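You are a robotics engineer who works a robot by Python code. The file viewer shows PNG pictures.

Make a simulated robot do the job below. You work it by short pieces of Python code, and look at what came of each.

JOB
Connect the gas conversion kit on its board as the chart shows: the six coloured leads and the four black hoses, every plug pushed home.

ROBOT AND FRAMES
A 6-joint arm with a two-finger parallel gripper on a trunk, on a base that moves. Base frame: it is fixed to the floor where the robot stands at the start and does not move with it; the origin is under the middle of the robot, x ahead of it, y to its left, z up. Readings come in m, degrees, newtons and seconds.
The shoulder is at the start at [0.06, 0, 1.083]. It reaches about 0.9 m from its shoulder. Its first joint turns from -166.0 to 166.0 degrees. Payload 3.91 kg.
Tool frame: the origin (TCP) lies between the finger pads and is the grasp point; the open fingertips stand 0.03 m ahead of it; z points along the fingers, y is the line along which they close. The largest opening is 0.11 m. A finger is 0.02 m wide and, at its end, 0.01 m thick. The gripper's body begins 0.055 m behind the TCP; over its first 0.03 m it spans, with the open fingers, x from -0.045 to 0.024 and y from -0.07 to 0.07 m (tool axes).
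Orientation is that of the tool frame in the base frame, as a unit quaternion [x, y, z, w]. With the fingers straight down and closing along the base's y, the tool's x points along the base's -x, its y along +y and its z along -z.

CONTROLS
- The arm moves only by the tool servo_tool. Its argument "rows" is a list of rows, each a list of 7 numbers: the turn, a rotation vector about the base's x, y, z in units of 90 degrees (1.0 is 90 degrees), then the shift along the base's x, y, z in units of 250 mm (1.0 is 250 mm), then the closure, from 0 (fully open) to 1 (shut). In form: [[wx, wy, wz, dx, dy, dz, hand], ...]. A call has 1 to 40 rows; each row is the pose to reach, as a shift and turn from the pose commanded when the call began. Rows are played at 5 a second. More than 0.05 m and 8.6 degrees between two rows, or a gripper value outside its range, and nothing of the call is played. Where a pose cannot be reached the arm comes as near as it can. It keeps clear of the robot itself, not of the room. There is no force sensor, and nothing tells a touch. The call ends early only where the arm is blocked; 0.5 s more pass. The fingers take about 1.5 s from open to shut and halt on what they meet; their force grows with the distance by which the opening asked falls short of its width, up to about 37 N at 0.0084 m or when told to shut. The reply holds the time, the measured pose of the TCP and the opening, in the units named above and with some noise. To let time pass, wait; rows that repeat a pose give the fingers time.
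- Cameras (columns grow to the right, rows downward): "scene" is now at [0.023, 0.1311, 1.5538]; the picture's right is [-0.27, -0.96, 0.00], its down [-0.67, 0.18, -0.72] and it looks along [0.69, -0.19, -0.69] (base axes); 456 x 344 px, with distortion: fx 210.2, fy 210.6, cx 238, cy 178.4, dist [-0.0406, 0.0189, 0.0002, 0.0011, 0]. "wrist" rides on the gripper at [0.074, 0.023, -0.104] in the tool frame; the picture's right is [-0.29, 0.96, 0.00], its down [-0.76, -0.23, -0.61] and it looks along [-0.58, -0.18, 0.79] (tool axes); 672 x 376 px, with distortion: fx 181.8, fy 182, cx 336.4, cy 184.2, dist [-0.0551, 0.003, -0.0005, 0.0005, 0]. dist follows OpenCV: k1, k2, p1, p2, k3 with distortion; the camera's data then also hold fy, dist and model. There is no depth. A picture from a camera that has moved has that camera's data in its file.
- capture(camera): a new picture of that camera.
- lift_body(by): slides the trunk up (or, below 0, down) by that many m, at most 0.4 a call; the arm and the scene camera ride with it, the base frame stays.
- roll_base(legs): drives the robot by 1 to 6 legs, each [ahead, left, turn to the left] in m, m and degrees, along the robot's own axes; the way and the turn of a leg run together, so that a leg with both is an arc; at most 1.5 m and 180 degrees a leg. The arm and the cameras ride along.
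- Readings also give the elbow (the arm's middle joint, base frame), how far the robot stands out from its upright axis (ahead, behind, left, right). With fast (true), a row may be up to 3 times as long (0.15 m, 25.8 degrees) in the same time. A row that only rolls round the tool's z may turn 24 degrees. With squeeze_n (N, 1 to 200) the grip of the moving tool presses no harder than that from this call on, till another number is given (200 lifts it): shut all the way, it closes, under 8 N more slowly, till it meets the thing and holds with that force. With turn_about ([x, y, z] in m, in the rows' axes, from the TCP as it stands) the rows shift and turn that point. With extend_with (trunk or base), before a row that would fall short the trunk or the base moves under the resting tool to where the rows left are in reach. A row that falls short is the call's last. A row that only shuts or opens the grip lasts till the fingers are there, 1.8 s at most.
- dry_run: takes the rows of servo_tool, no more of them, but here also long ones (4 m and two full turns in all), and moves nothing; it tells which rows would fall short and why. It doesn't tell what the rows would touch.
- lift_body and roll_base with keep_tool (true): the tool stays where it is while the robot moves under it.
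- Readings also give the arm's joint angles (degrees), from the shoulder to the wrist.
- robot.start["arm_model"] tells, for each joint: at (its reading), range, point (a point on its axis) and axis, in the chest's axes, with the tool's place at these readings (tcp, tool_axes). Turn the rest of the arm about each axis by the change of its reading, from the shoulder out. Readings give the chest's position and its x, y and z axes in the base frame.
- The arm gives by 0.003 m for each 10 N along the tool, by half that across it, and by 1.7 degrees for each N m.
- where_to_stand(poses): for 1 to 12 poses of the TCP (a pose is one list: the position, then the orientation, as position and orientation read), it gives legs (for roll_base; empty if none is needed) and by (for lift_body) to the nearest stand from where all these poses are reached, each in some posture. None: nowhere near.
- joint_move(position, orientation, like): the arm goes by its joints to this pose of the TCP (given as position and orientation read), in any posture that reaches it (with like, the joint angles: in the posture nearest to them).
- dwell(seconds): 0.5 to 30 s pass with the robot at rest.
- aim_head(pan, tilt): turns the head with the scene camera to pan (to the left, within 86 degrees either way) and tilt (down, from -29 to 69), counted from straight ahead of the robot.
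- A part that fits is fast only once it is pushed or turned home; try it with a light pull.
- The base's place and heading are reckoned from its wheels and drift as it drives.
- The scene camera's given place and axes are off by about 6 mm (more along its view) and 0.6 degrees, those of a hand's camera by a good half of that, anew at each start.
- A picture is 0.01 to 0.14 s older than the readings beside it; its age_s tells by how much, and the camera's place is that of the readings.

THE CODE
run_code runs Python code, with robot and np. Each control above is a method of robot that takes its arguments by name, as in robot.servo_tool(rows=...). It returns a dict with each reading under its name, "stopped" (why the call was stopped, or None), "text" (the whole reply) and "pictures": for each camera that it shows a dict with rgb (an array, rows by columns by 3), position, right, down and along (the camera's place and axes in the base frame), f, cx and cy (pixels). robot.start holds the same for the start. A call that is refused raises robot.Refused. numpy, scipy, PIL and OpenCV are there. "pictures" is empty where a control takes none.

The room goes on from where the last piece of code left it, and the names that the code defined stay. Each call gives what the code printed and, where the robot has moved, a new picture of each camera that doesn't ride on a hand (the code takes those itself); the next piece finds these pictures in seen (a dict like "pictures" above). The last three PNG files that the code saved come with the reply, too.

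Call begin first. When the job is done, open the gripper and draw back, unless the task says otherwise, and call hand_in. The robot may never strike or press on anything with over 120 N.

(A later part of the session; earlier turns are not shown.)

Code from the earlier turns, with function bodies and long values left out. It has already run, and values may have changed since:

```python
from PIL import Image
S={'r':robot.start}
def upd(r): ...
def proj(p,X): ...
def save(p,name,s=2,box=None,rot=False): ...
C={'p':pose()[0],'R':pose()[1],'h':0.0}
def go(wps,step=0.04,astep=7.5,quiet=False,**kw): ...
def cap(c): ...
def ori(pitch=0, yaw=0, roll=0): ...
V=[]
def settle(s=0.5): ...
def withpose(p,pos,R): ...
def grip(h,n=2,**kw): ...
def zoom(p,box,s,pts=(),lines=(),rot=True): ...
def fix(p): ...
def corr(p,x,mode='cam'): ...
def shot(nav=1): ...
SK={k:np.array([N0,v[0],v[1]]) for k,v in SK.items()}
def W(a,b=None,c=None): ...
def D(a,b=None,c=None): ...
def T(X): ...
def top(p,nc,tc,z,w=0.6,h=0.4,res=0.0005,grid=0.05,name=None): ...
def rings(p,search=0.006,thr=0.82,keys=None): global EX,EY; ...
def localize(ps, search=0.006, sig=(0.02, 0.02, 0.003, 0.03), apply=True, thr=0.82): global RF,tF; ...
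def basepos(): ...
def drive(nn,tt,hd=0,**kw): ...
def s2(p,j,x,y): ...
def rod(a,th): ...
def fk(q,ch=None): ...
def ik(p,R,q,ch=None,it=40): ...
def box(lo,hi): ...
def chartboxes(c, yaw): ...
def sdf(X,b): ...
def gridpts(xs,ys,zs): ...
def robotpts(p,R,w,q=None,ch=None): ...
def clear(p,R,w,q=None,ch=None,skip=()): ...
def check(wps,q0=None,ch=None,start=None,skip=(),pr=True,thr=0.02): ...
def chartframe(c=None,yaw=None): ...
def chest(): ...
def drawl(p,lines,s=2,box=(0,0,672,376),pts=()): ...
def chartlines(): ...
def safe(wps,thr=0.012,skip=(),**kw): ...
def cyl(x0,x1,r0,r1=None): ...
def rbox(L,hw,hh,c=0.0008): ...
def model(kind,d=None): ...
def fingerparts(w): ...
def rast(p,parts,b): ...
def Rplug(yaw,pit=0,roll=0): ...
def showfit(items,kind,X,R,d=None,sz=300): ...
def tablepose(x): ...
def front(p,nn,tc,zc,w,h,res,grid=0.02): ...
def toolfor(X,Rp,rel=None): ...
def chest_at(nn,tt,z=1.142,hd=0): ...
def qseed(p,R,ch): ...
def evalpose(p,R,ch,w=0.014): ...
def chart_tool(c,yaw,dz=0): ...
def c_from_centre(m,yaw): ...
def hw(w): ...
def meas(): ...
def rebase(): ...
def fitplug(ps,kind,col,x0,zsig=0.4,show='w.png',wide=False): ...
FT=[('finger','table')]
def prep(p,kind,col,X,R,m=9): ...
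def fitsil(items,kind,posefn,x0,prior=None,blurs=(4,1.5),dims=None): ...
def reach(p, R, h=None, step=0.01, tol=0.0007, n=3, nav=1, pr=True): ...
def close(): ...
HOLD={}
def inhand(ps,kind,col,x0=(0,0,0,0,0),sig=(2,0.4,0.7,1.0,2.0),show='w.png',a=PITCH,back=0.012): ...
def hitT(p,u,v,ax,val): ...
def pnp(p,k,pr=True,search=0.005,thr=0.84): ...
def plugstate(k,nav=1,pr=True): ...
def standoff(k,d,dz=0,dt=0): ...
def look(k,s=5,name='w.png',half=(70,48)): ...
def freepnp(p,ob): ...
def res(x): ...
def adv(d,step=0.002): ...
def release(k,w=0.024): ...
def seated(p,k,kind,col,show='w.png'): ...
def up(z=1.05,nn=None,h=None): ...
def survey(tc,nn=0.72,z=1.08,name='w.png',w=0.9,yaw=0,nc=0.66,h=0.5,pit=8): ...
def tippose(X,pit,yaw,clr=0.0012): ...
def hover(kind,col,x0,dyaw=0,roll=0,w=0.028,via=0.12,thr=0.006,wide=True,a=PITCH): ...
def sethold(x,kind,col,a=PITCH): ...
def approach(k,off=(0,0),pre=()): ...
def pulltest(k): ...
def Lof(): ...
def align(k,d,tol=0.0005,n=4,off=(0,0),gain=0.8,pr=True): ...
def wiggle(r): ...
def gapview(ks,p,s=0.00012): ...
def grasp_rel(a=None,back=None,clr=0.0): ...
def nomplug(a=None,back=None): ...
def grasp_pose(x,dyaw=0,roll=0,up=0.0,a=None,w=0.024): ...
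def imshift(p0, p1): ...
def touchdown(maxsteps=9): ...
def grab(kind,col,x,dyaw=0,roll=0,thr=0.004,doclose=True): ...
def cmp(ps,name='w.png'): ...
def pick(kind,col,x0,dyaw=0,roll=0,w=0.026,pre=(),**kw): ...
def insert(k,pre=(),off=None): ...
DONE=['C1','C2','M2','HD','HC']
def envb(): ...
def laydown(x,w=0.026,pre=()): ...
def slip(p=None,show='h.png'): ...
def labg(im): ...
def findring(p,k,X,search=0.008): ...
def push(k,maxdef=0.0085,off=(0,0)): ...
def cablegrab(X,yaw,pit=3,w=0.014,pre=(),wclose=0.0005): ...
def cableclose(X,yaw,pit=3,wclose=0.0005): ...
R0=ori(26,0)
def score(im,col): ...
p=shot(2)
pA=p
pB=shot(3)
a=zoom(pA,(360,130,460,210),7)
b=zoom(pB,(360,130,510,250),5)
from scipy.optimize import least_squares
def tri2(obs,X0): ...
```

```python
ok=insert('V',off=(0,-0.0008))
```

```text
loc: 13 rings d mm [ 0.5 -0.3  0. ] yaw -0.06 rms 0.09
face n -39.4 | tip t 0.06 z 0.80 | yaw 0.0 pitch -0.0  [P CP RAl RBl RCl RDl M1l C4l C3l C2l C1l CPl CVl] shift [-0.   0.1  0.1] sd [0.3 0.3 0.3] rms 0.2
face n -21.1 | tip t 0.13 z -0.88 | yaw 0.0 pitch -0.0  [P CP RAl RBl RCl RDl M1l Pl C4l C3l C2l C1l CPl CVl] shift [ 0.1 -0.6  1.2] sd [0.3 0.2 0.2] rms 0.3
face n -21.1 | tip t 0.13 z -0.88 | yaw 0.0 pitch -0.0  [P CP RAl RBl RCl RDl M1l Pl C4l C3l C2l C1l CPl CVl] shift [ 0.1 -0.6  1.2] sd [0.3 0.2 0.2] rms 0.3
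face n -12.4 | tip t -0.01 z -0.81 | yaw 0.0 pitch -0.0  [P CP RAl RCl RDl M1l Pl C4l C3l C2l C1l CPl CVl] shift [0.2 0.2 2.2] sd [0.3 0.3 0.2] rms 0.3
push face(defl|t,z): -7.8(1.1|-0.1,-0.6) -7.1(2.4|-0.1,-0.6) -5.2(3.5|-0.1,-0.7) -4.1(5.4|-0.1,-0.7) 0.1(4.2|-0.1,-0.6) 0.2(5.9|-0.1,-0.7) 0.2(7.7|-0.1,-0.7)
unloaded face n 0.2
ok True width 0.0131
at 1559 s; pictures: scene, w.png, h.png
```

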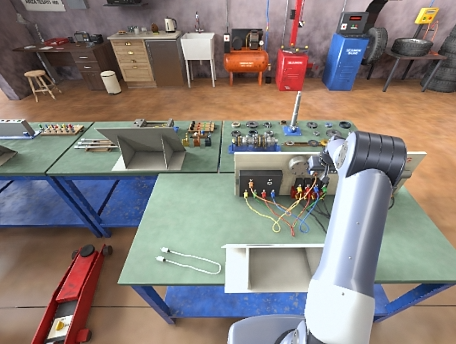

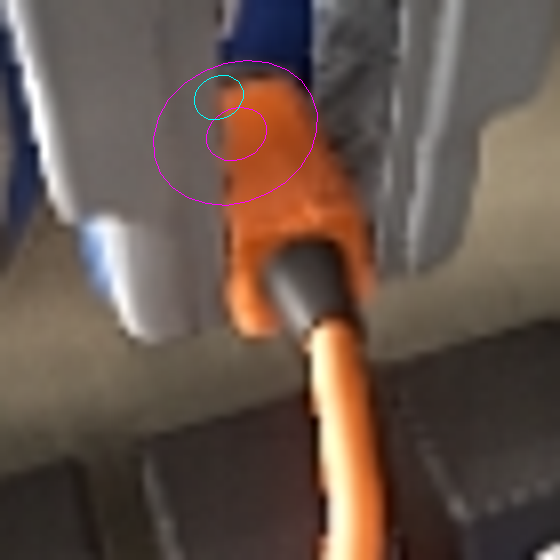

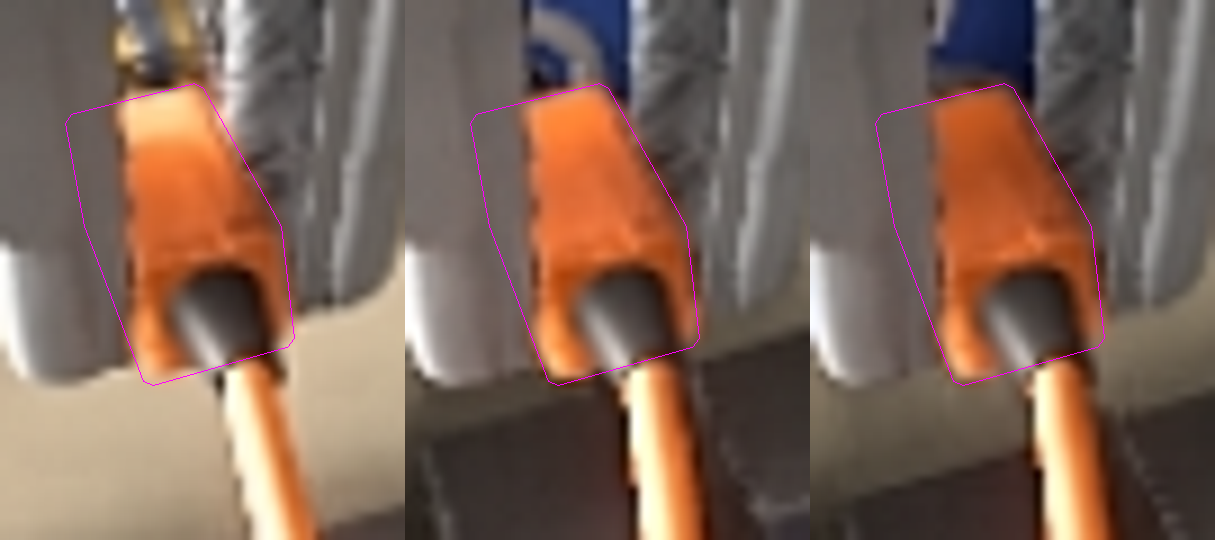

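```python
f=pulltest('V')
if f>-0.001:
    release('V',0.022);DONE.append('V');up(1.17,0.72)
    drive(0.06,0.58);p=shot();localize([p],0.02);localize([p])
    safe([(W(0.72,0.45,1.14),ori(15,0),hw(0.024))],quiet=True);settle();p=shot(2);localize([p],0.02);localize([p]);print(basepos())
    safe([(W(0.62,0.68,1.1),ori(20,30),hw(0.024)),(W(0.57,0.71,1.0),ori(26,70),hw(0.024))],quiet=True)
    x=hover('lead','white',[561,750,787,77,0],w=0.024);print(x,S['r']['joint angles'])
```

```text
after light pull: face n 0.2
base (array([0.0582, 0.5785]), np.float64(-0.1320117889948058)) None tcp [0.6815 0.3957 1.169 ]
loc: 2 rings d mm [-3.1 -3.4 -1.1] yaw 0.02 rms 0.04
loc: 2 rings d mm [ 0.1 -0.2 -0.2] yaw -0.02 rms 0.01
too few rings 1
too few rings 1
(array([0.0612, 0.582 ]), np.float64(-0.1326787883572358))
too few rings 0
plug [562.9 753.3 786.9  74.3  -0.1] cost 9.4
plug [562.9 753.3 786.9  74.   -0. ] cost 9.4
[562.937  753.2725 786.9419  74.0008  -0.0433] [-7.0, 61.0, 0.0, 94.9, 61.2, 28.4, -125.8]
at 1574 s; pictures: scene, w.png
```

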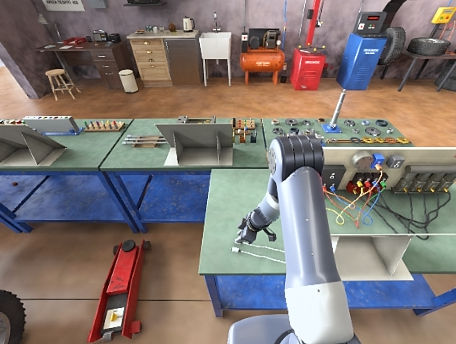

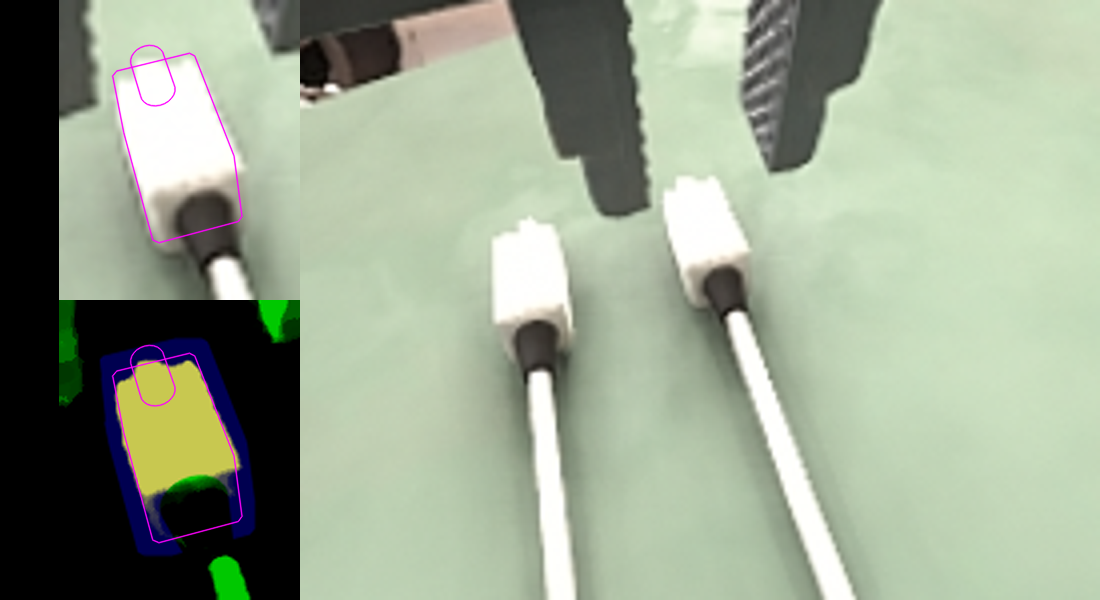

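```python
_score4=score
def score(im,col):
    f=_score4(im,col)
    if col=='white':
        a=im.astype(np.float32);f=np.maximum(f,np.minimum((a[...,0]-a[...,1]+13)/12,(a.min(2)-105)/40))
    return f
p=V[-1];x=fitplug([p],'lead','white',np.r_[x[:2],787,x[3],0],show='w.png')
```

```text
plug [561.8 752.  787.   76.5  -0.1] cost 6.5
at 1574 s; pictures: w.png
```

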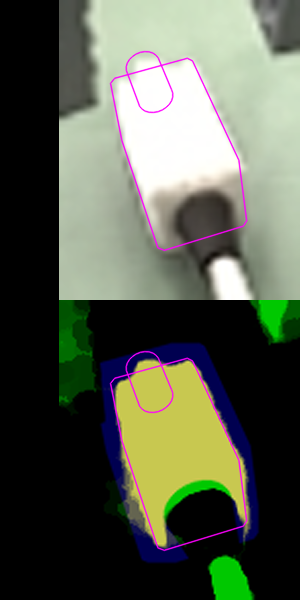

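```python
grab('lead','white',x)
```

```text
reach err [-1.2 -0.   0.5] [-0.3 -0.2  0.3]
 reach err [-0.6  0.6 -0.7] [ 0.1  0.2 -0.1]
touch 1.9:(-0.44,0.70) 0.4:(0.15,1.44) 1.1:(0.40,0.74) 1.0:(0.18,0.06) 1.1:(0.20,0.06)
inhand [-3.37  5.54 -0.   33.91 -0.03] cost 14.1
inhand [-1.4   2.28 -0.   80.96 -0.16] cost 15.8
width 0.0129
inhand [ 1.92 -0.11  0.02  0.14 -0.17] cost 14.9
lifted, width 0.0129
at 1588 s; pictures: scene, h0.png, h.png, w.png
```

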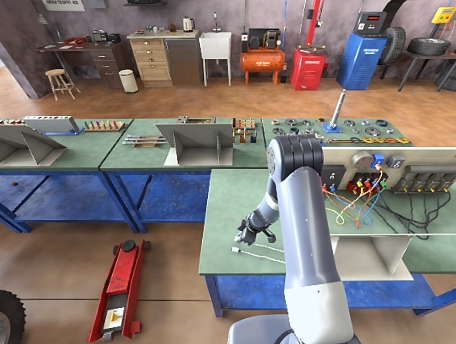

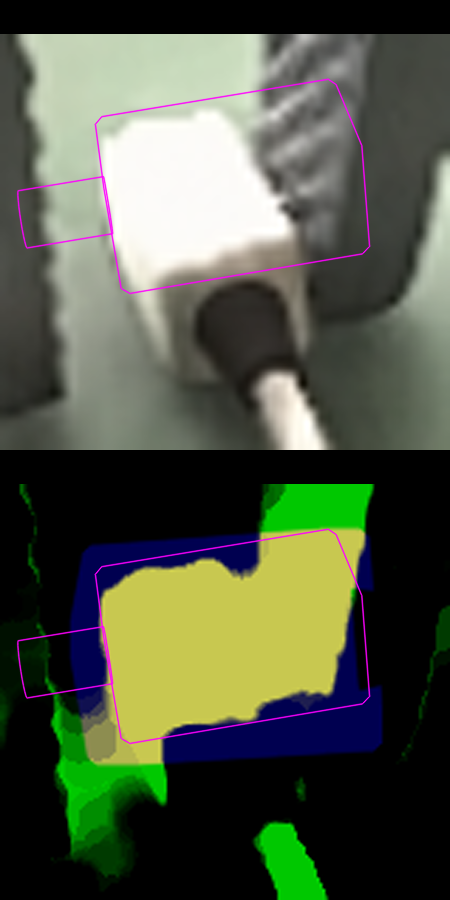

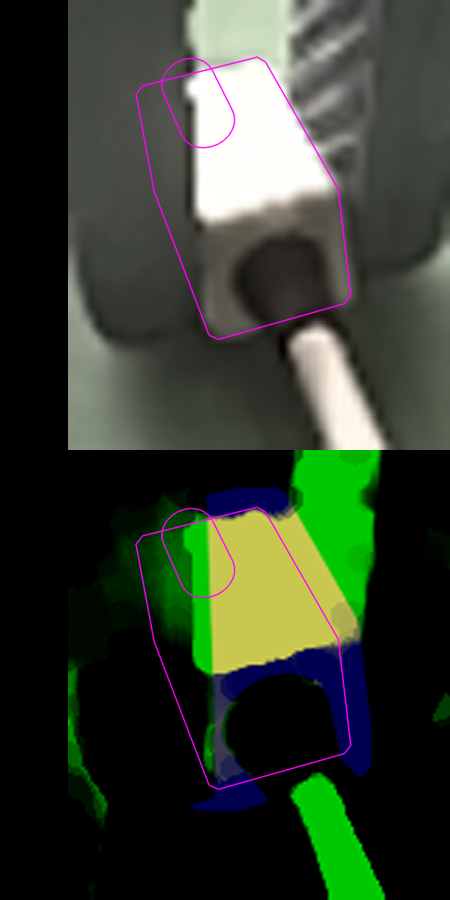

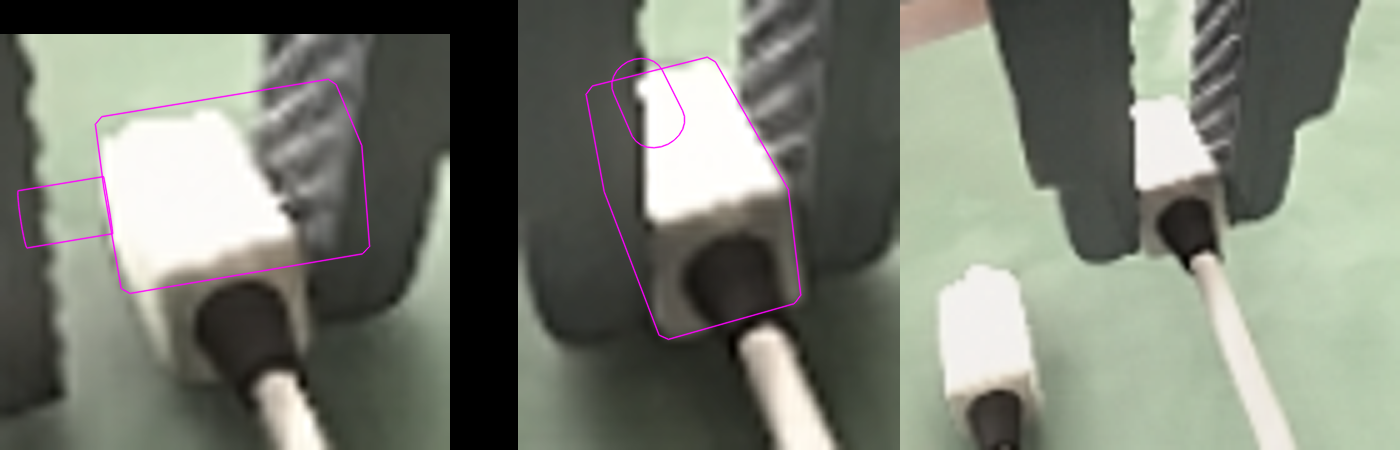

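```python
sethold((1.4,-0.1,0,0.15,0),'lead','white')
safe([(W(0.60,0.70,0.98),ori(26,65),1.0),(W(0.67,0.68,1.15),ori(26,35),1.0),(W(0.72,0.66,1.30),ori(26,10),1.0),(W(0.725,0.64,1.36),R0,1.0)],step=0.015,astep=4,quiet=True);upd(robot.dwell(seconds=2.0))
s=cap('scene');Image.fromarray(s['rgb']).crop((150,20,456,320)).resize((918,900)).save('a.png')
p=shot(3);cmp([HOLD['pic'],p],'h.png');print(S['r']['width'])
```

```text
0.0129
at 1599 s; pictures: scene, a.png, h.png
```

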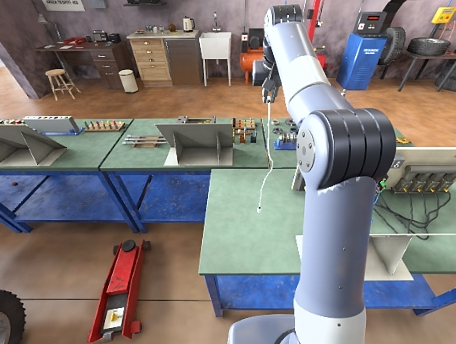

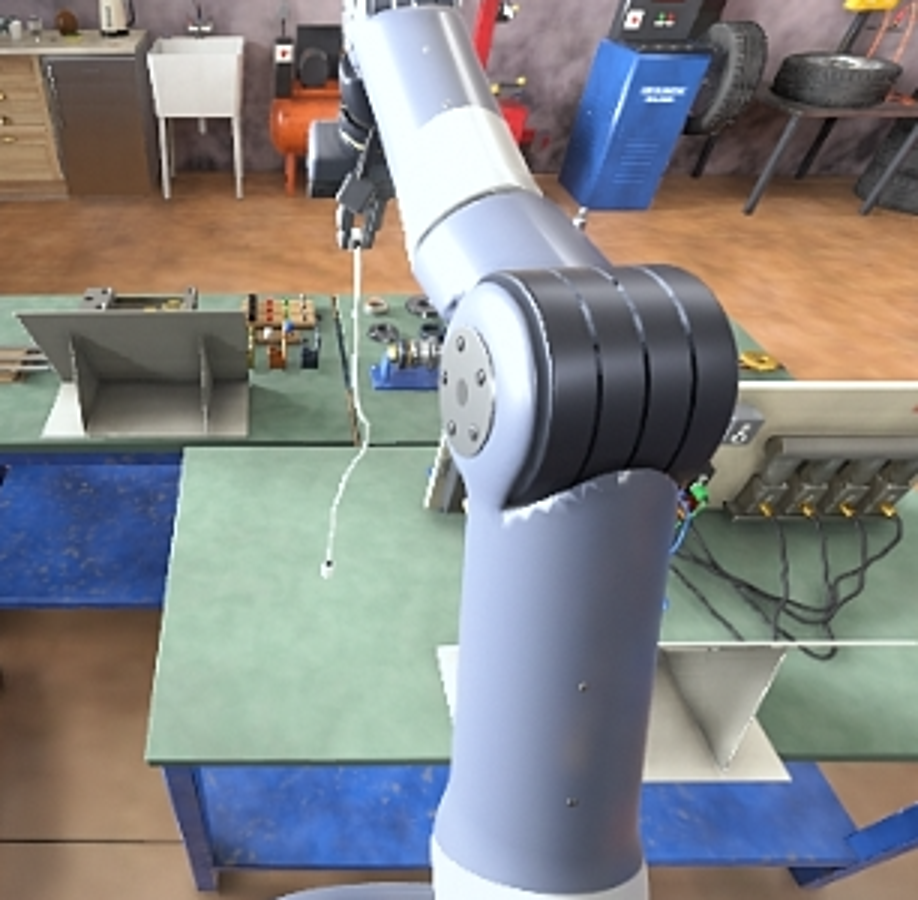

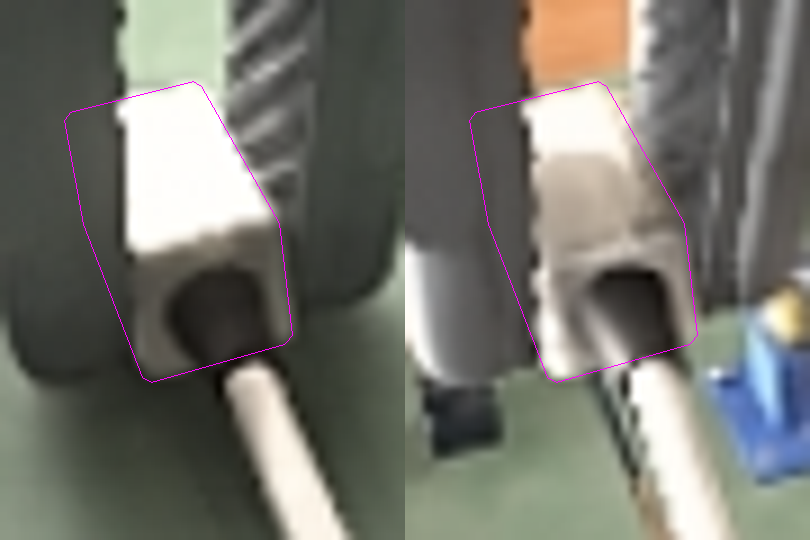

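```python
sethold((1.1,-0.1,0,0.15,0),'lead','white')
drive(0.098,0.50);upd(robot.dwell(seconds=3.0))
safe([(W(0.765,0.58,1.335),R0,1.0)],step=0.006,quiet=True);upd(robot.dwell(seconds=2.0))
safe([(W(0.765,0.575,1.29),R0,1.0),(W(0.76,0.53,1.23),R0,1.0),(W(0.745,0.41,1.15),R0,1.0)],step=0.012,quiet=True);settle()
p=shot(2);localize([p],0.02);localize([p])
safe([(W(0.74,0.28,1.04),R0,1.0)],step=0.012,quiet=True);settle()
p=shot(2);localize([p],0.02);localize([p]);save(p,'a.png',2,rot=True)
print(S['r']['width'],basepos());cmp([HOLD['pic'],p],'h.png')
check([(*standoff('CP',0.075,0.025),1.0),(*standoff('CP',0.0),1.0)])
```

```text
base (array([0.1006, 0.5039]), np.float64(-0.1326787883572358)) None tcp [0.7631 0.5561 1.3585]
loc: 5 rings d mm [0.8 0.9 0.5] yaw 0.00 rms 0.09
loc: 4 rings d mm [ 0.  -0.1 -0.1] yaw -0.03 rms 0.08
loc: 13 rings d mm [-0.4 -0.5 -1.1] yaw -0.06 rms 0.13
loc: 13 rings d mm [ 0. -0. -0.] yaw -0.00 rms 0.13
0.0129 (array([0.0996, 0.5025]), np.float64(-0.04175522092103279))
ikerr 0.0000 jump 5 lim 53 q [ 22.  65.  56.  16.  35. -33.] {'finger/parts': 6, 'body/parts': 8}
at 1622 s; pictures: scene, a.png, h.png
```

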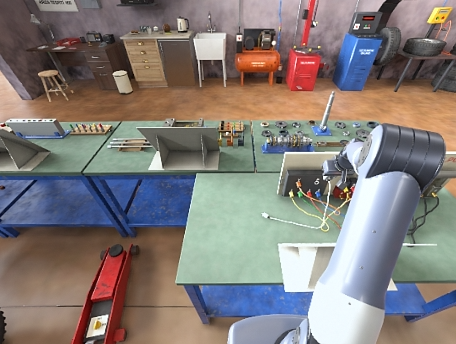

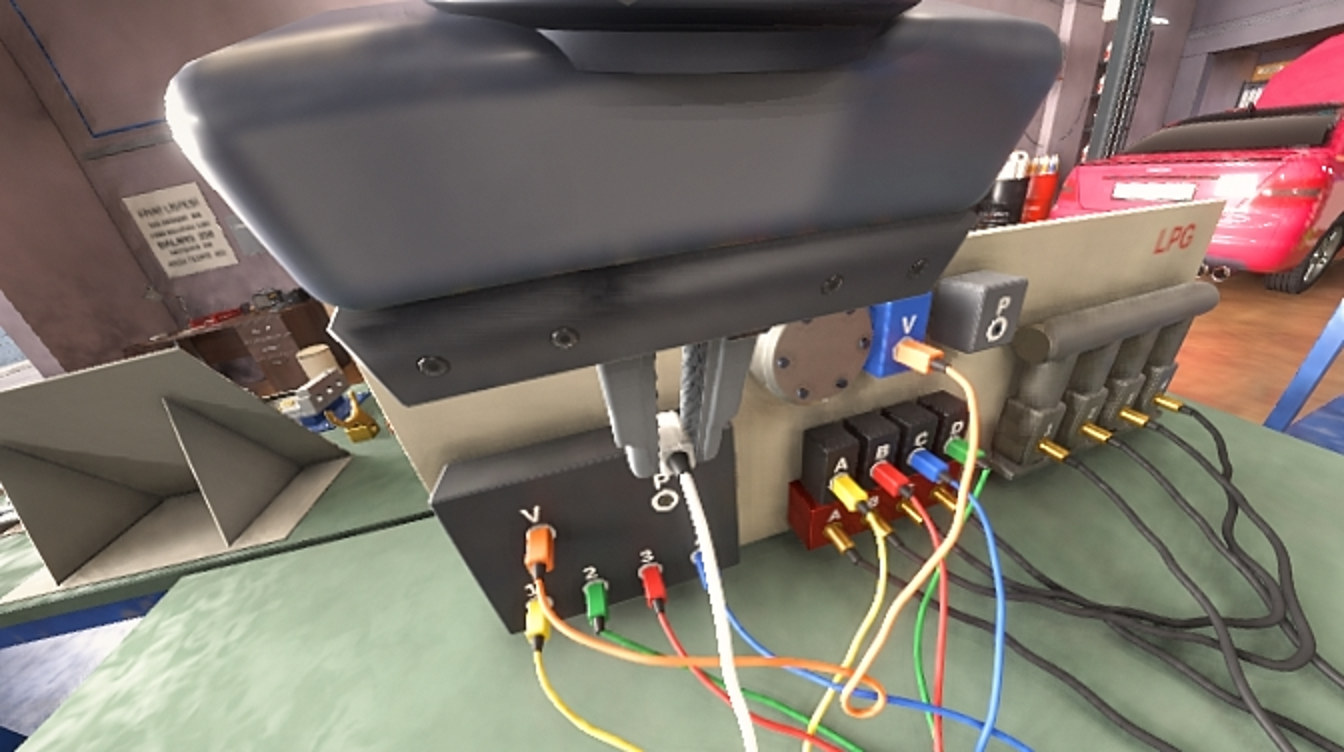

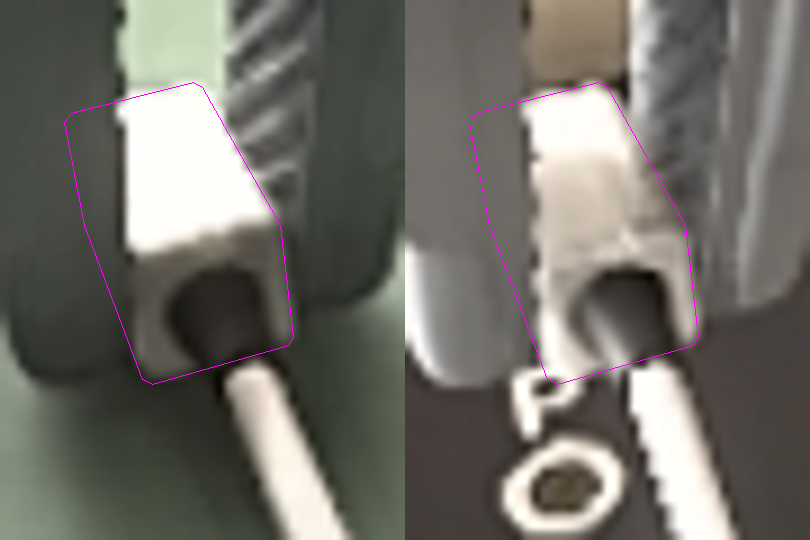

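```python
HOLD['pic']=p
ok=insert('CP',off=(0,-0.0008))
```

```text
loc: 9 rings d mm [ 0.1 -0.   1.3] yaw -0.02 rms 0.12
face n -41.3 | tip t -0.06 z -1.02 | yaw -0.0 pitch -0.0  [HAl HCl HDl RAl RBl RCl RDl Pl C2l] shift [ 0.1 -0.1 -0.3] sd [0.5 0.3 0.4] rms 0.2
face n -20.6 | tip t -0.16 z -1.07 | yaw -0.0 pitch -0.1  [HAl HCl HDl RAl RBl RCl RDl Pl C3l C2l CVl] shift [ 0.2 -0.6  0.4] sd [0.4 0.2 0.3] rms 0.3
face n -20.6 | tip t -0.16 z -1.07 | yaw -0.0 pitch -0.1  [HAl HCl HDl RAl RBl RCl RDl Pl C3l C2l CVl] shift [ 0.2 -0.6  0.4] sd [0.4 0.2 0.3] rms 0.3
face n -11.7 | tip t 0.24 z -1.31 | yaw -0.0 pitch -0.1  [HAl HCl HDl RAl RBl RCl RDl Pl C3l C2l CVl] shift [-0.5 -0.1  0.1] sd [0.4 0.2 0.3] rms 0.2
face n -11.7 | tip t 0.09 z -0.24 | yaw 0.0 pitch -0.0  [HAl HCl HDl RAl RBl RCl RDl Pl C3l C2l CVl] shift [-0.2  0.1 -0.9] sd [0.3 0.2 0.3] rms 0.2
face n -11.5 | tip t -0.89 z -1.21 | yaw -0.0 pitch -0.1  [HAl HCl HDl RAl RBl RCl RDl Pl C3l C2l CVl] shift [ 0.3 -0.5  0.2] sd [0.3 0.2 0.3] rms 0.3
push face(defl|t,z): -7.8(1.1|0.0,-0.9) -6.9(2.2|0.0,-0.8) -5.9(4.2|0.0,-0.8) -4.4(5.7|0.1,-0.8) -1.0(5.3|0.1,-0.9) 0.6(5.5|0.1,-0.9) 0.8(7.1|0.1,-0.9)
unloaded face n 0.8
ok True width 0.0129
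at 1639 s; pictures: scene, w.png, h.png
```

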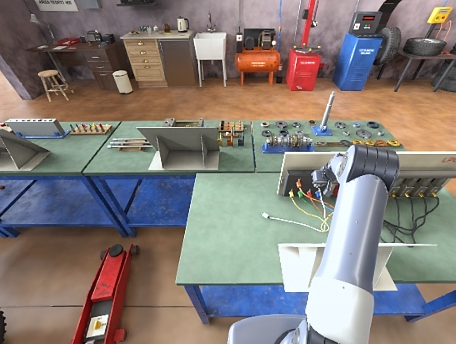

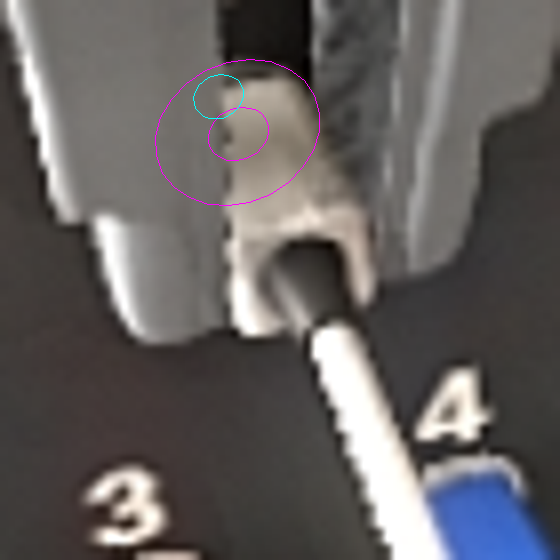

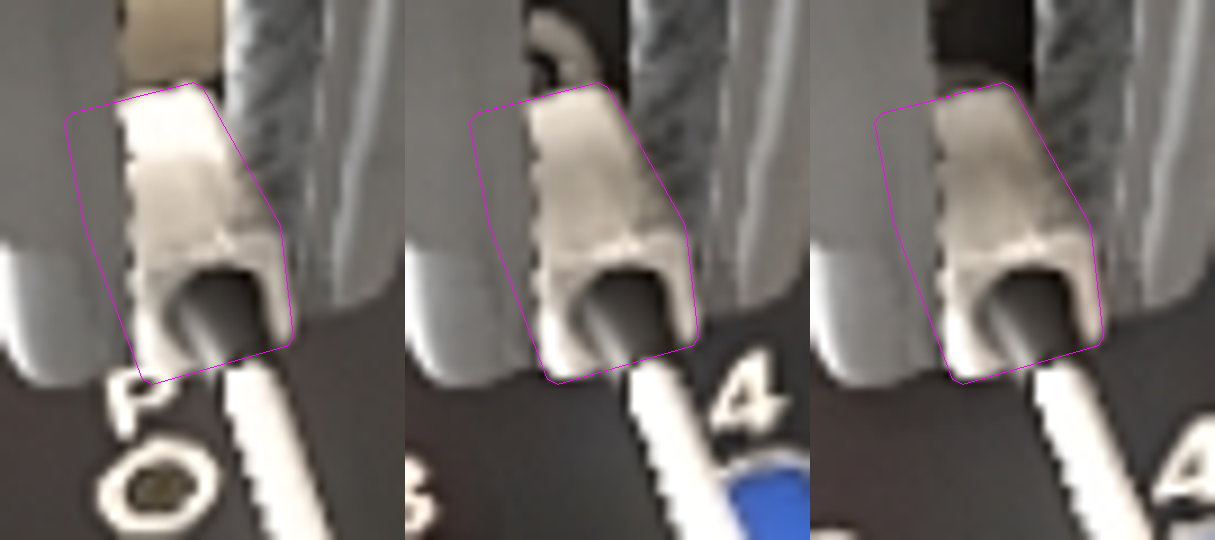

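```python
f=pulltest('CP')
if f>-0.001:
    release('CP');DONE.append('CP');up(1.10)
    p=survey(0.56,nn=0.73,z=1.08,nc=0.68,w=0.6,h=0.4,pit=3)
```

```text
after light pull: face n 0.9
too few rings 0
at 1648 s; pictures: scene, w.png
```

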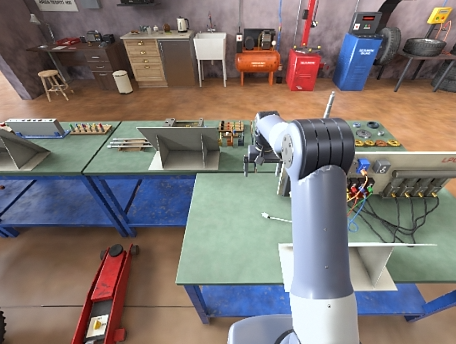

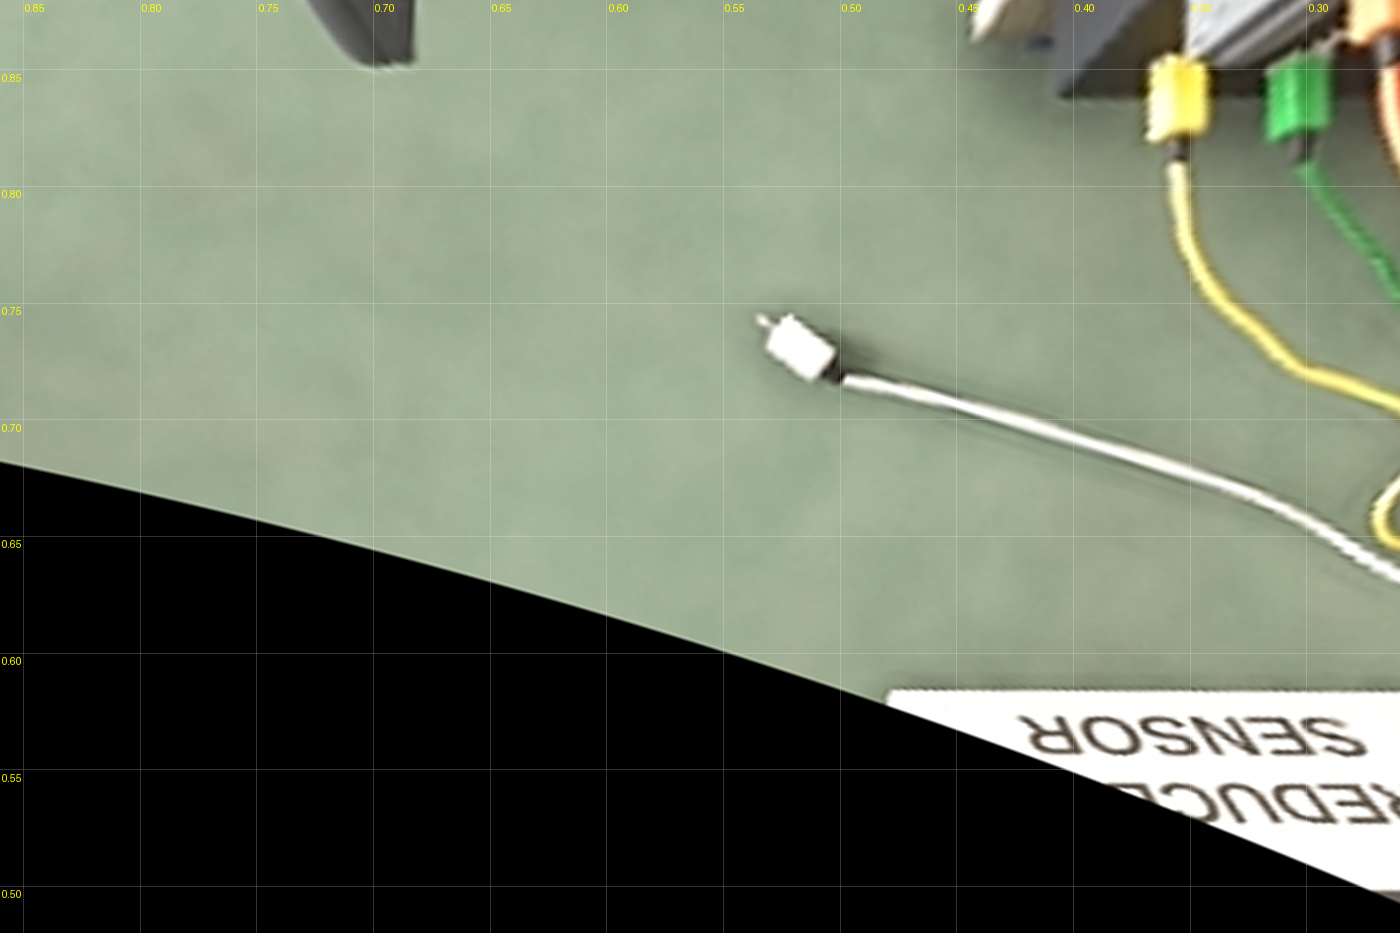

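```python
safe([(W(0.72,0.52,1.03),ori(26,40),hw(0.026))],quiet=True)
x=hover('lead','white',[738,527,787,55,0],w=0.026);print(x,S['r']['joint angles'])
```

```text
too few rings 0
plug [738.7 530.5 787.   52.7  -0. ] cost 5.7
plug [738.7 530.4 787.   52.5  -0.1] cost 5.7
[738.7197 530.434  786.9964  52.5047  -0.0603] [7.5, 68.0, 0.0, 72.6, 43.2, 34.8, -97.4]
at 1653 s; pictures: scene, w.png
```

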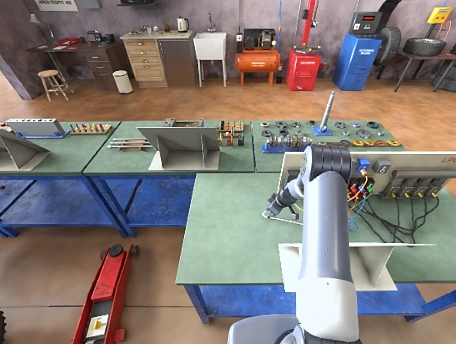

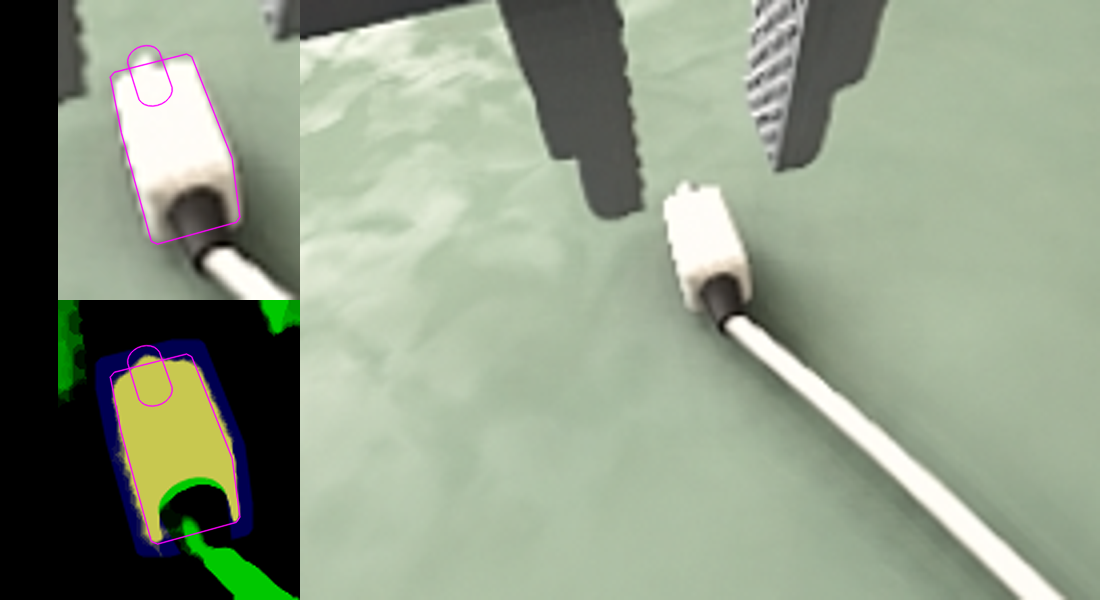

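```python
gp,gR=grasp_pose(x);c=check([(gp,gR,None)],skip=FT)
assert min(c['mn'].values())>0.004
reach(gp+[0,0,0.010],gR,n=1);reach(gp+[0,0,0.003],gR,step=0.004,n=1);touchdown();pa=shot(3)
sethold((0.3,0,0,0.15,0),'lead','white');cmp([pa,pa],'h.png')
```

```text
ikerr 0.0000 jump 2 lim 46 q [  7.  72.  72.  47.  31. -99.] {}
 reach err [-1.9 -0.5 -0.2] [-0.3  0.2  0.3]
 reach err [1.8 0.1 0. ] [ 0.  -0.4  0.2]
touch 1.2:(0.04,1.53) 1.0:(0.57,1.08) 0.7:(0.87,2.21) -0.8:(-0.23,0.75) -0.8:(-0.11,-0.00) -1.1:(0.21,0.02)
at 1662 s; pictures: scene, h.png
```

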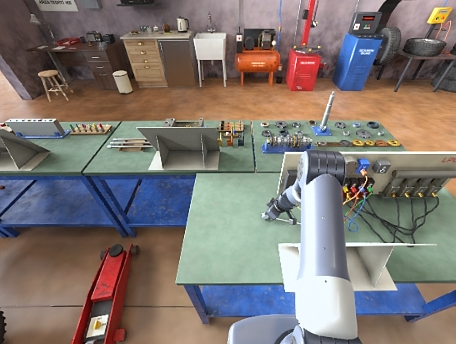

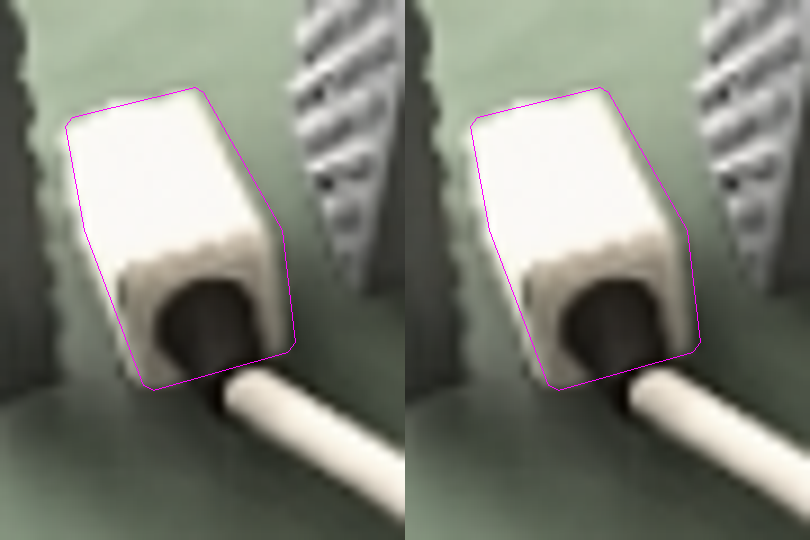

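```python
close();pb=shot(3);HOLD['pic']=pb;sethold((0.0,-0.1,0,0.15,0),'lead','white')
go([(C['p']+[0,0,0.03],None,1.0,0.005)],quiet=True);settle();print(S['r']['width'])
if 0.012<S['r']['width']<0.015:
    safe([(W(0.72,0.50,0.96),ori(26,45),1.0),(W(0.72,0.43,1.09),ori(26,20),1.0),(W(0.72,0.28,1.17),R0,1.0)],step=0.015,astep=5,quiet=True);settle()
    p=shot(3);cmp([HOLD['pic'],p],'h.png');save(p,'a.png',2,rot=True)
```

```text
width 0.0129
0.0129
at 1673 s; pictures: scene, h.png, a.png
```

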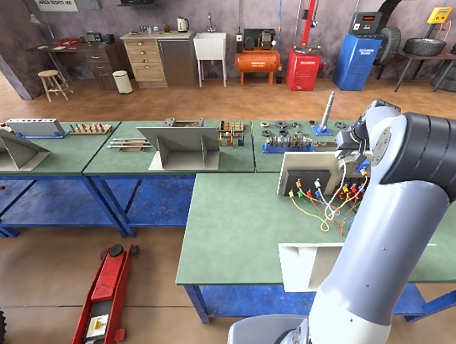

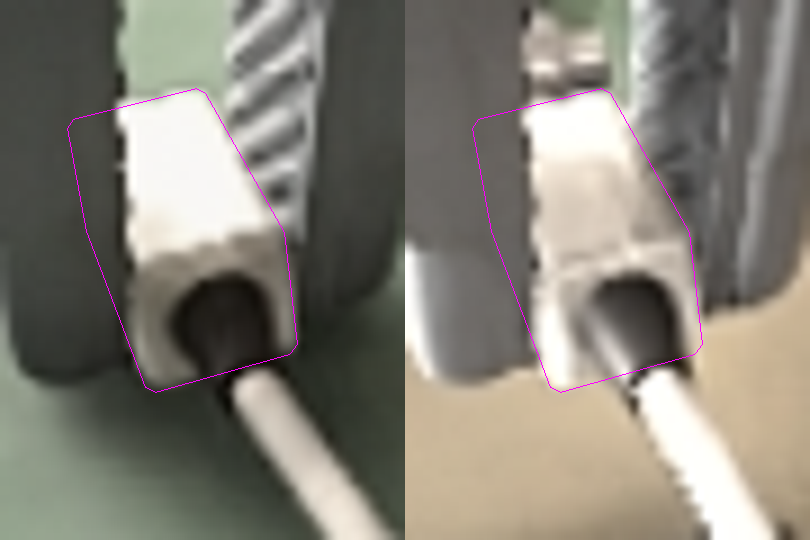

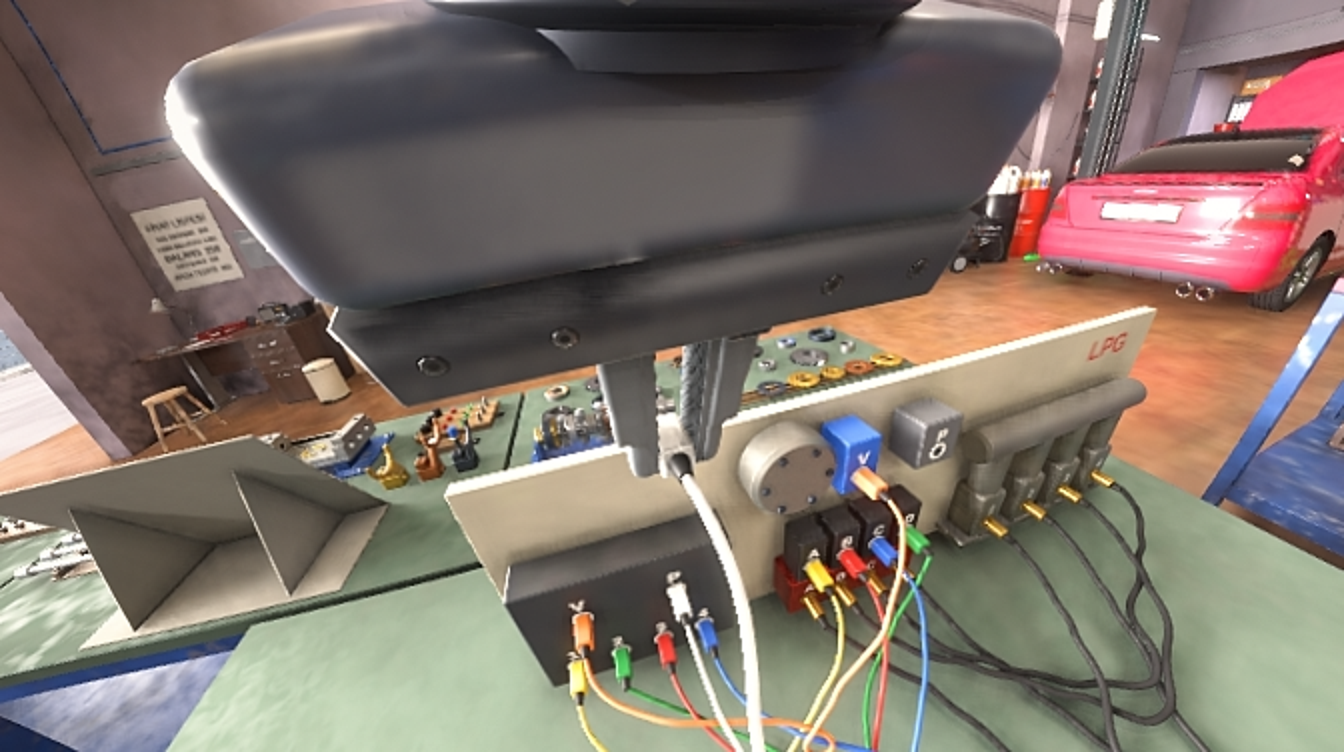

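```python
HOLD['pic']=p
safe([(W(0.715,0.28,1.13),R0,1.0)],quiet=True)
drive(0.098,0.21)
p=shot();localize([p],0.02);localize([p]);print(basepos())
check([(*standoff('P',0.075,0.025),1.0),(*standoff('P',0.0),1.0)])
safe([(*standoff('P',0.075,0.03),1.0)],step=0.015,quiet=True);settle()
p=shot(2);localize([p],0.012);save(p,'a.png',2,rot=True);cmp([HOLD['pic'],p],'h.png')
```

```text
base (array([0.0965, 0.2124]), np.float64(-0.11744123250429439)) None tcp [ 0.714  -0.0116  1.1311]
loc: 11 rings d mm [-0.3  1.7 -0.3] yaw 0.09 rms 0.11
loc: 11 rings d mm [ 0.  0. -0.] yaw 0.00 rms 0.11
(array([0.0969, 0.2119]), np.float64(-0.20776341650156738))
ikerr 0.0000 jump 5 lim 54 q [ 21.  58.  56.  13.  43. -29.] {'finger/parts': 0}
loc: 13 rings d mm [ 0.  -0.6 -0.5] yaw -0.04 rms 0.06
at 1679 s; pictures: scene, a.png, h.png
```

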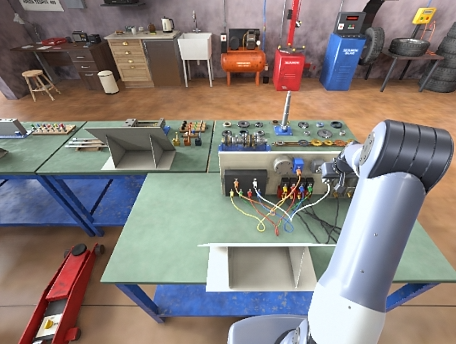

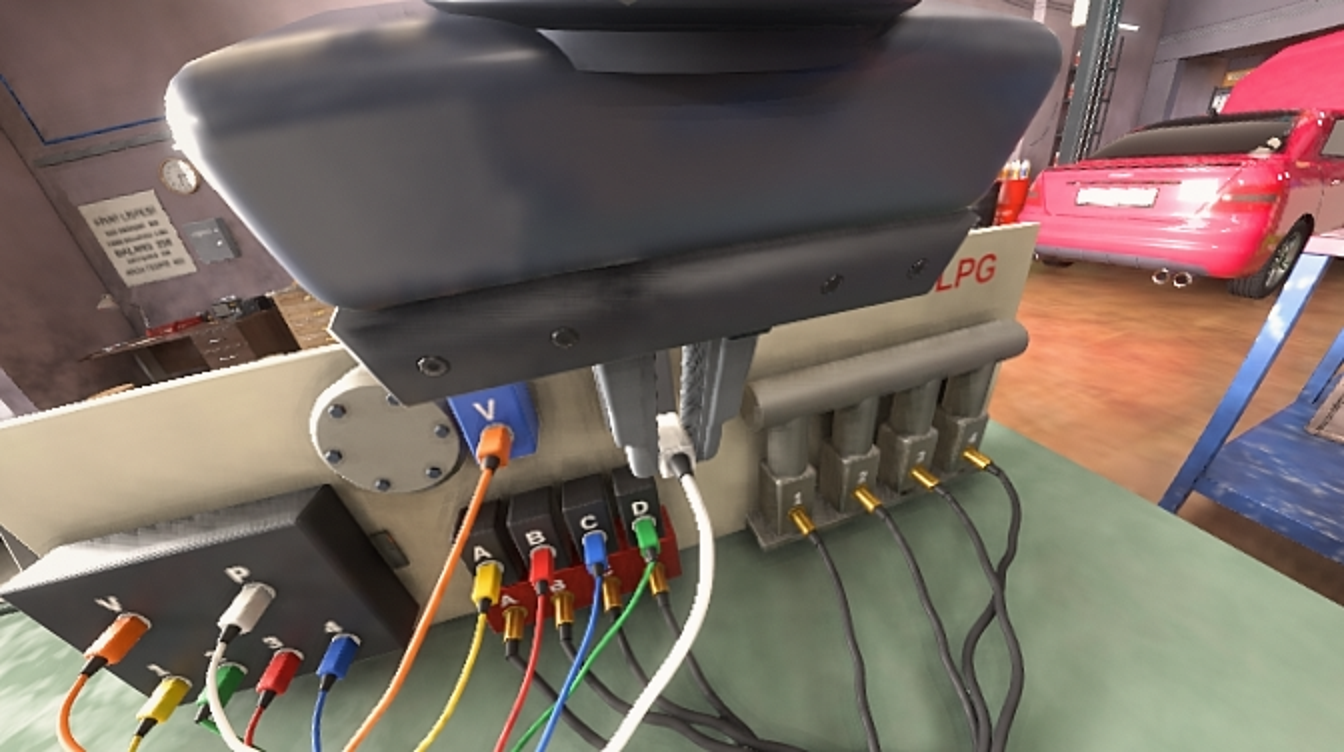

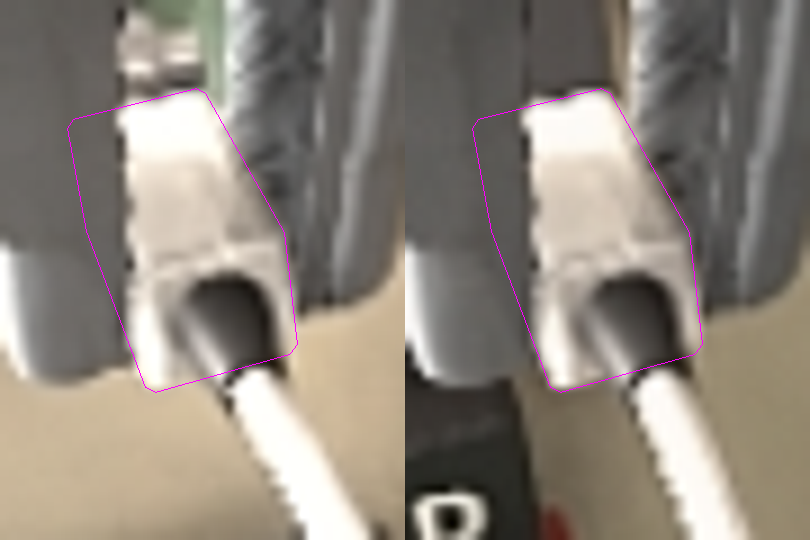

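```python
ok=insert('P',off=(0,-0.0008))
```

```text
loc: 11 rings d mm [-0.7  1.6 -0.1] yaw 0.00 rms 0.05
face n -40.2 | tip t -1.43 z -1.32 | yaw -0.2 pitch 0.1  [HAl RAl RBl RCl RDl M1l M4l C4l C3l C1l CPl] shift [-0.   0.   0.1] sd [0.4 0.2 0.3] rms 0.1
face n -21.1 | tip t 0.56 z -0.94 | yaw -0.2 pitch 0.0  [HAl RAl RBl RCl RDl M1l M3l M4l Vl C4l C3l CPl] shift [-0.7  0.9 -0.4] sd [0.4 0.2 0.2] rms 0.3
face n -21.1 | tip t 0.56 z -0.94 | yaw -0.2 pitch 0.0  [HAl RAl RBl RCl RDl M1l M3l M4l Vl C4l C3l CPl] shift [-0.7  0.9 -0.4] sd [0.4 0.2 0.2] rms 0.3
face n -12.1 | tip t 0.41 z -1.36 | yaw -0.1 pitch 0.1  [HAl RAl RBl RCl RDl M1l M3l M4l Vl C4l CPl] shift [ 0.   0.4 -0.9] sd [0.3 0.2 0.2] rms 0.1
face n -11.9 | tip t -0.64 z -0.36 | yaw -0.2 pitch 0.1  [HAl RAl RBl RCl RDl M1l M4l Vl C4l C3l CPl] shift [-0.2  0.7 -0.3] sd [0.4 0.2 0.3] rms 0.1
face n -11.8 | tip t 0.36 z -1.41 | yaw -0.1 pitch 0.1  [HAl RAl RBl RCl RDl M1l M4l Vl C4l CPl] shift [-0.7  0.1 -0.3] sd [0.4 0.2 0.3] rms 0.1
push face(defl|t,z): -7.3(0.6|0.1,-0.5) -6.4(1.7|0.1,-0.6) -4.8(3.1|0.1,-0.6) -3.7(5.0|0.1,-0.6) -0.6(4.9|0.1,-0.7) 0.8(5.3|0.1,-0.6) 0.8(7.1|0.1,-0.7)
unloaded face n 0.9
ok True width 0.0129
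at 1696 s; pictures: scene, w.png, h.png
```

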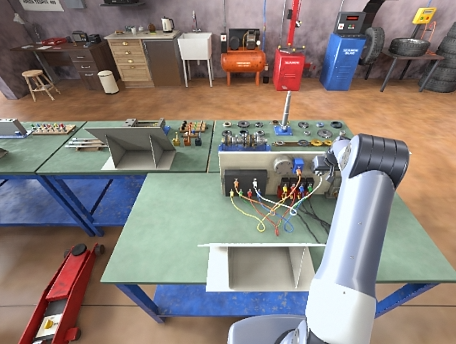

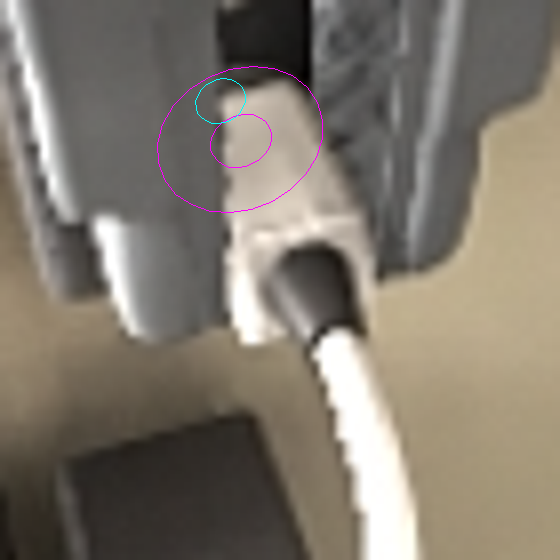

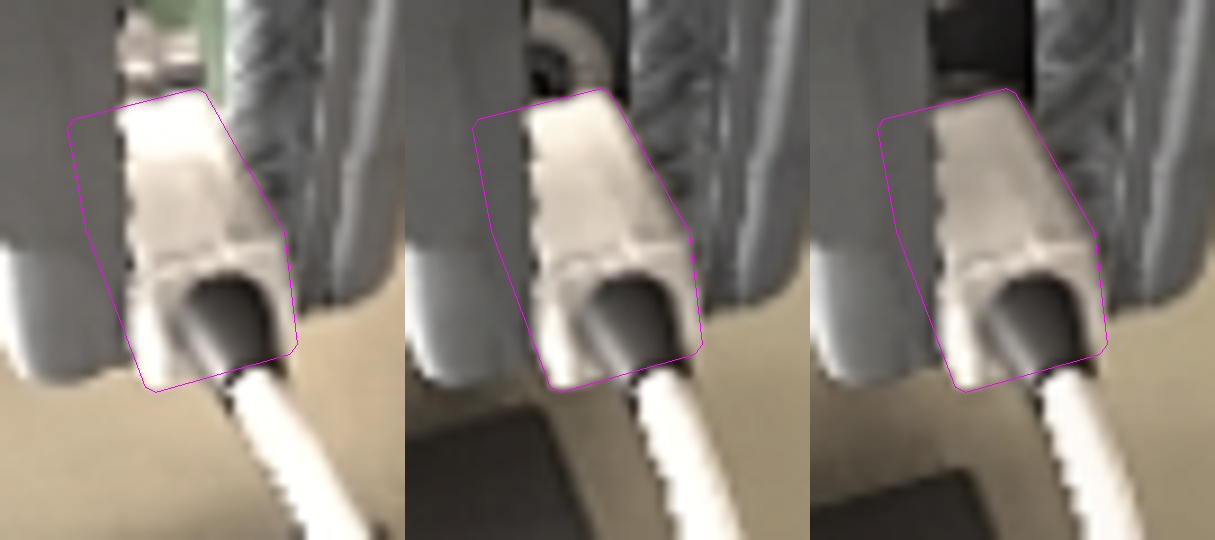

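```python
f=pulltest('P')
if f>-0.001:
    release('P',0.022);DONE.append('P')
    safe([(W(0.775,0.0,1.075),R0,1.0),(W(0.78,-0.03,1.065),R0,1.0)],thr=0.008,quiet=True,step=0.03);settle();p=shot(3)
    i1=gapview(['V','P'],p)
    safe([(W(0.77,-0.03,1.09),R0,1.0),(W(0.77,0.245,1.09),R0,1.0),(W(0.775,0.245,1.0),R0,1.0)],thr=0.008,quiet=True,step=0.03);settle();p=shot(3)
    i2=gapview(['CV','CP'],p);save(p,'a.png',2,rot=True)
    Image.fromarray(np.hstack([i1,i2])).save('w.png')
```

```text
after light pull: face n 0.8
at 1706 s; pictures: scene, a.png, w.png
```

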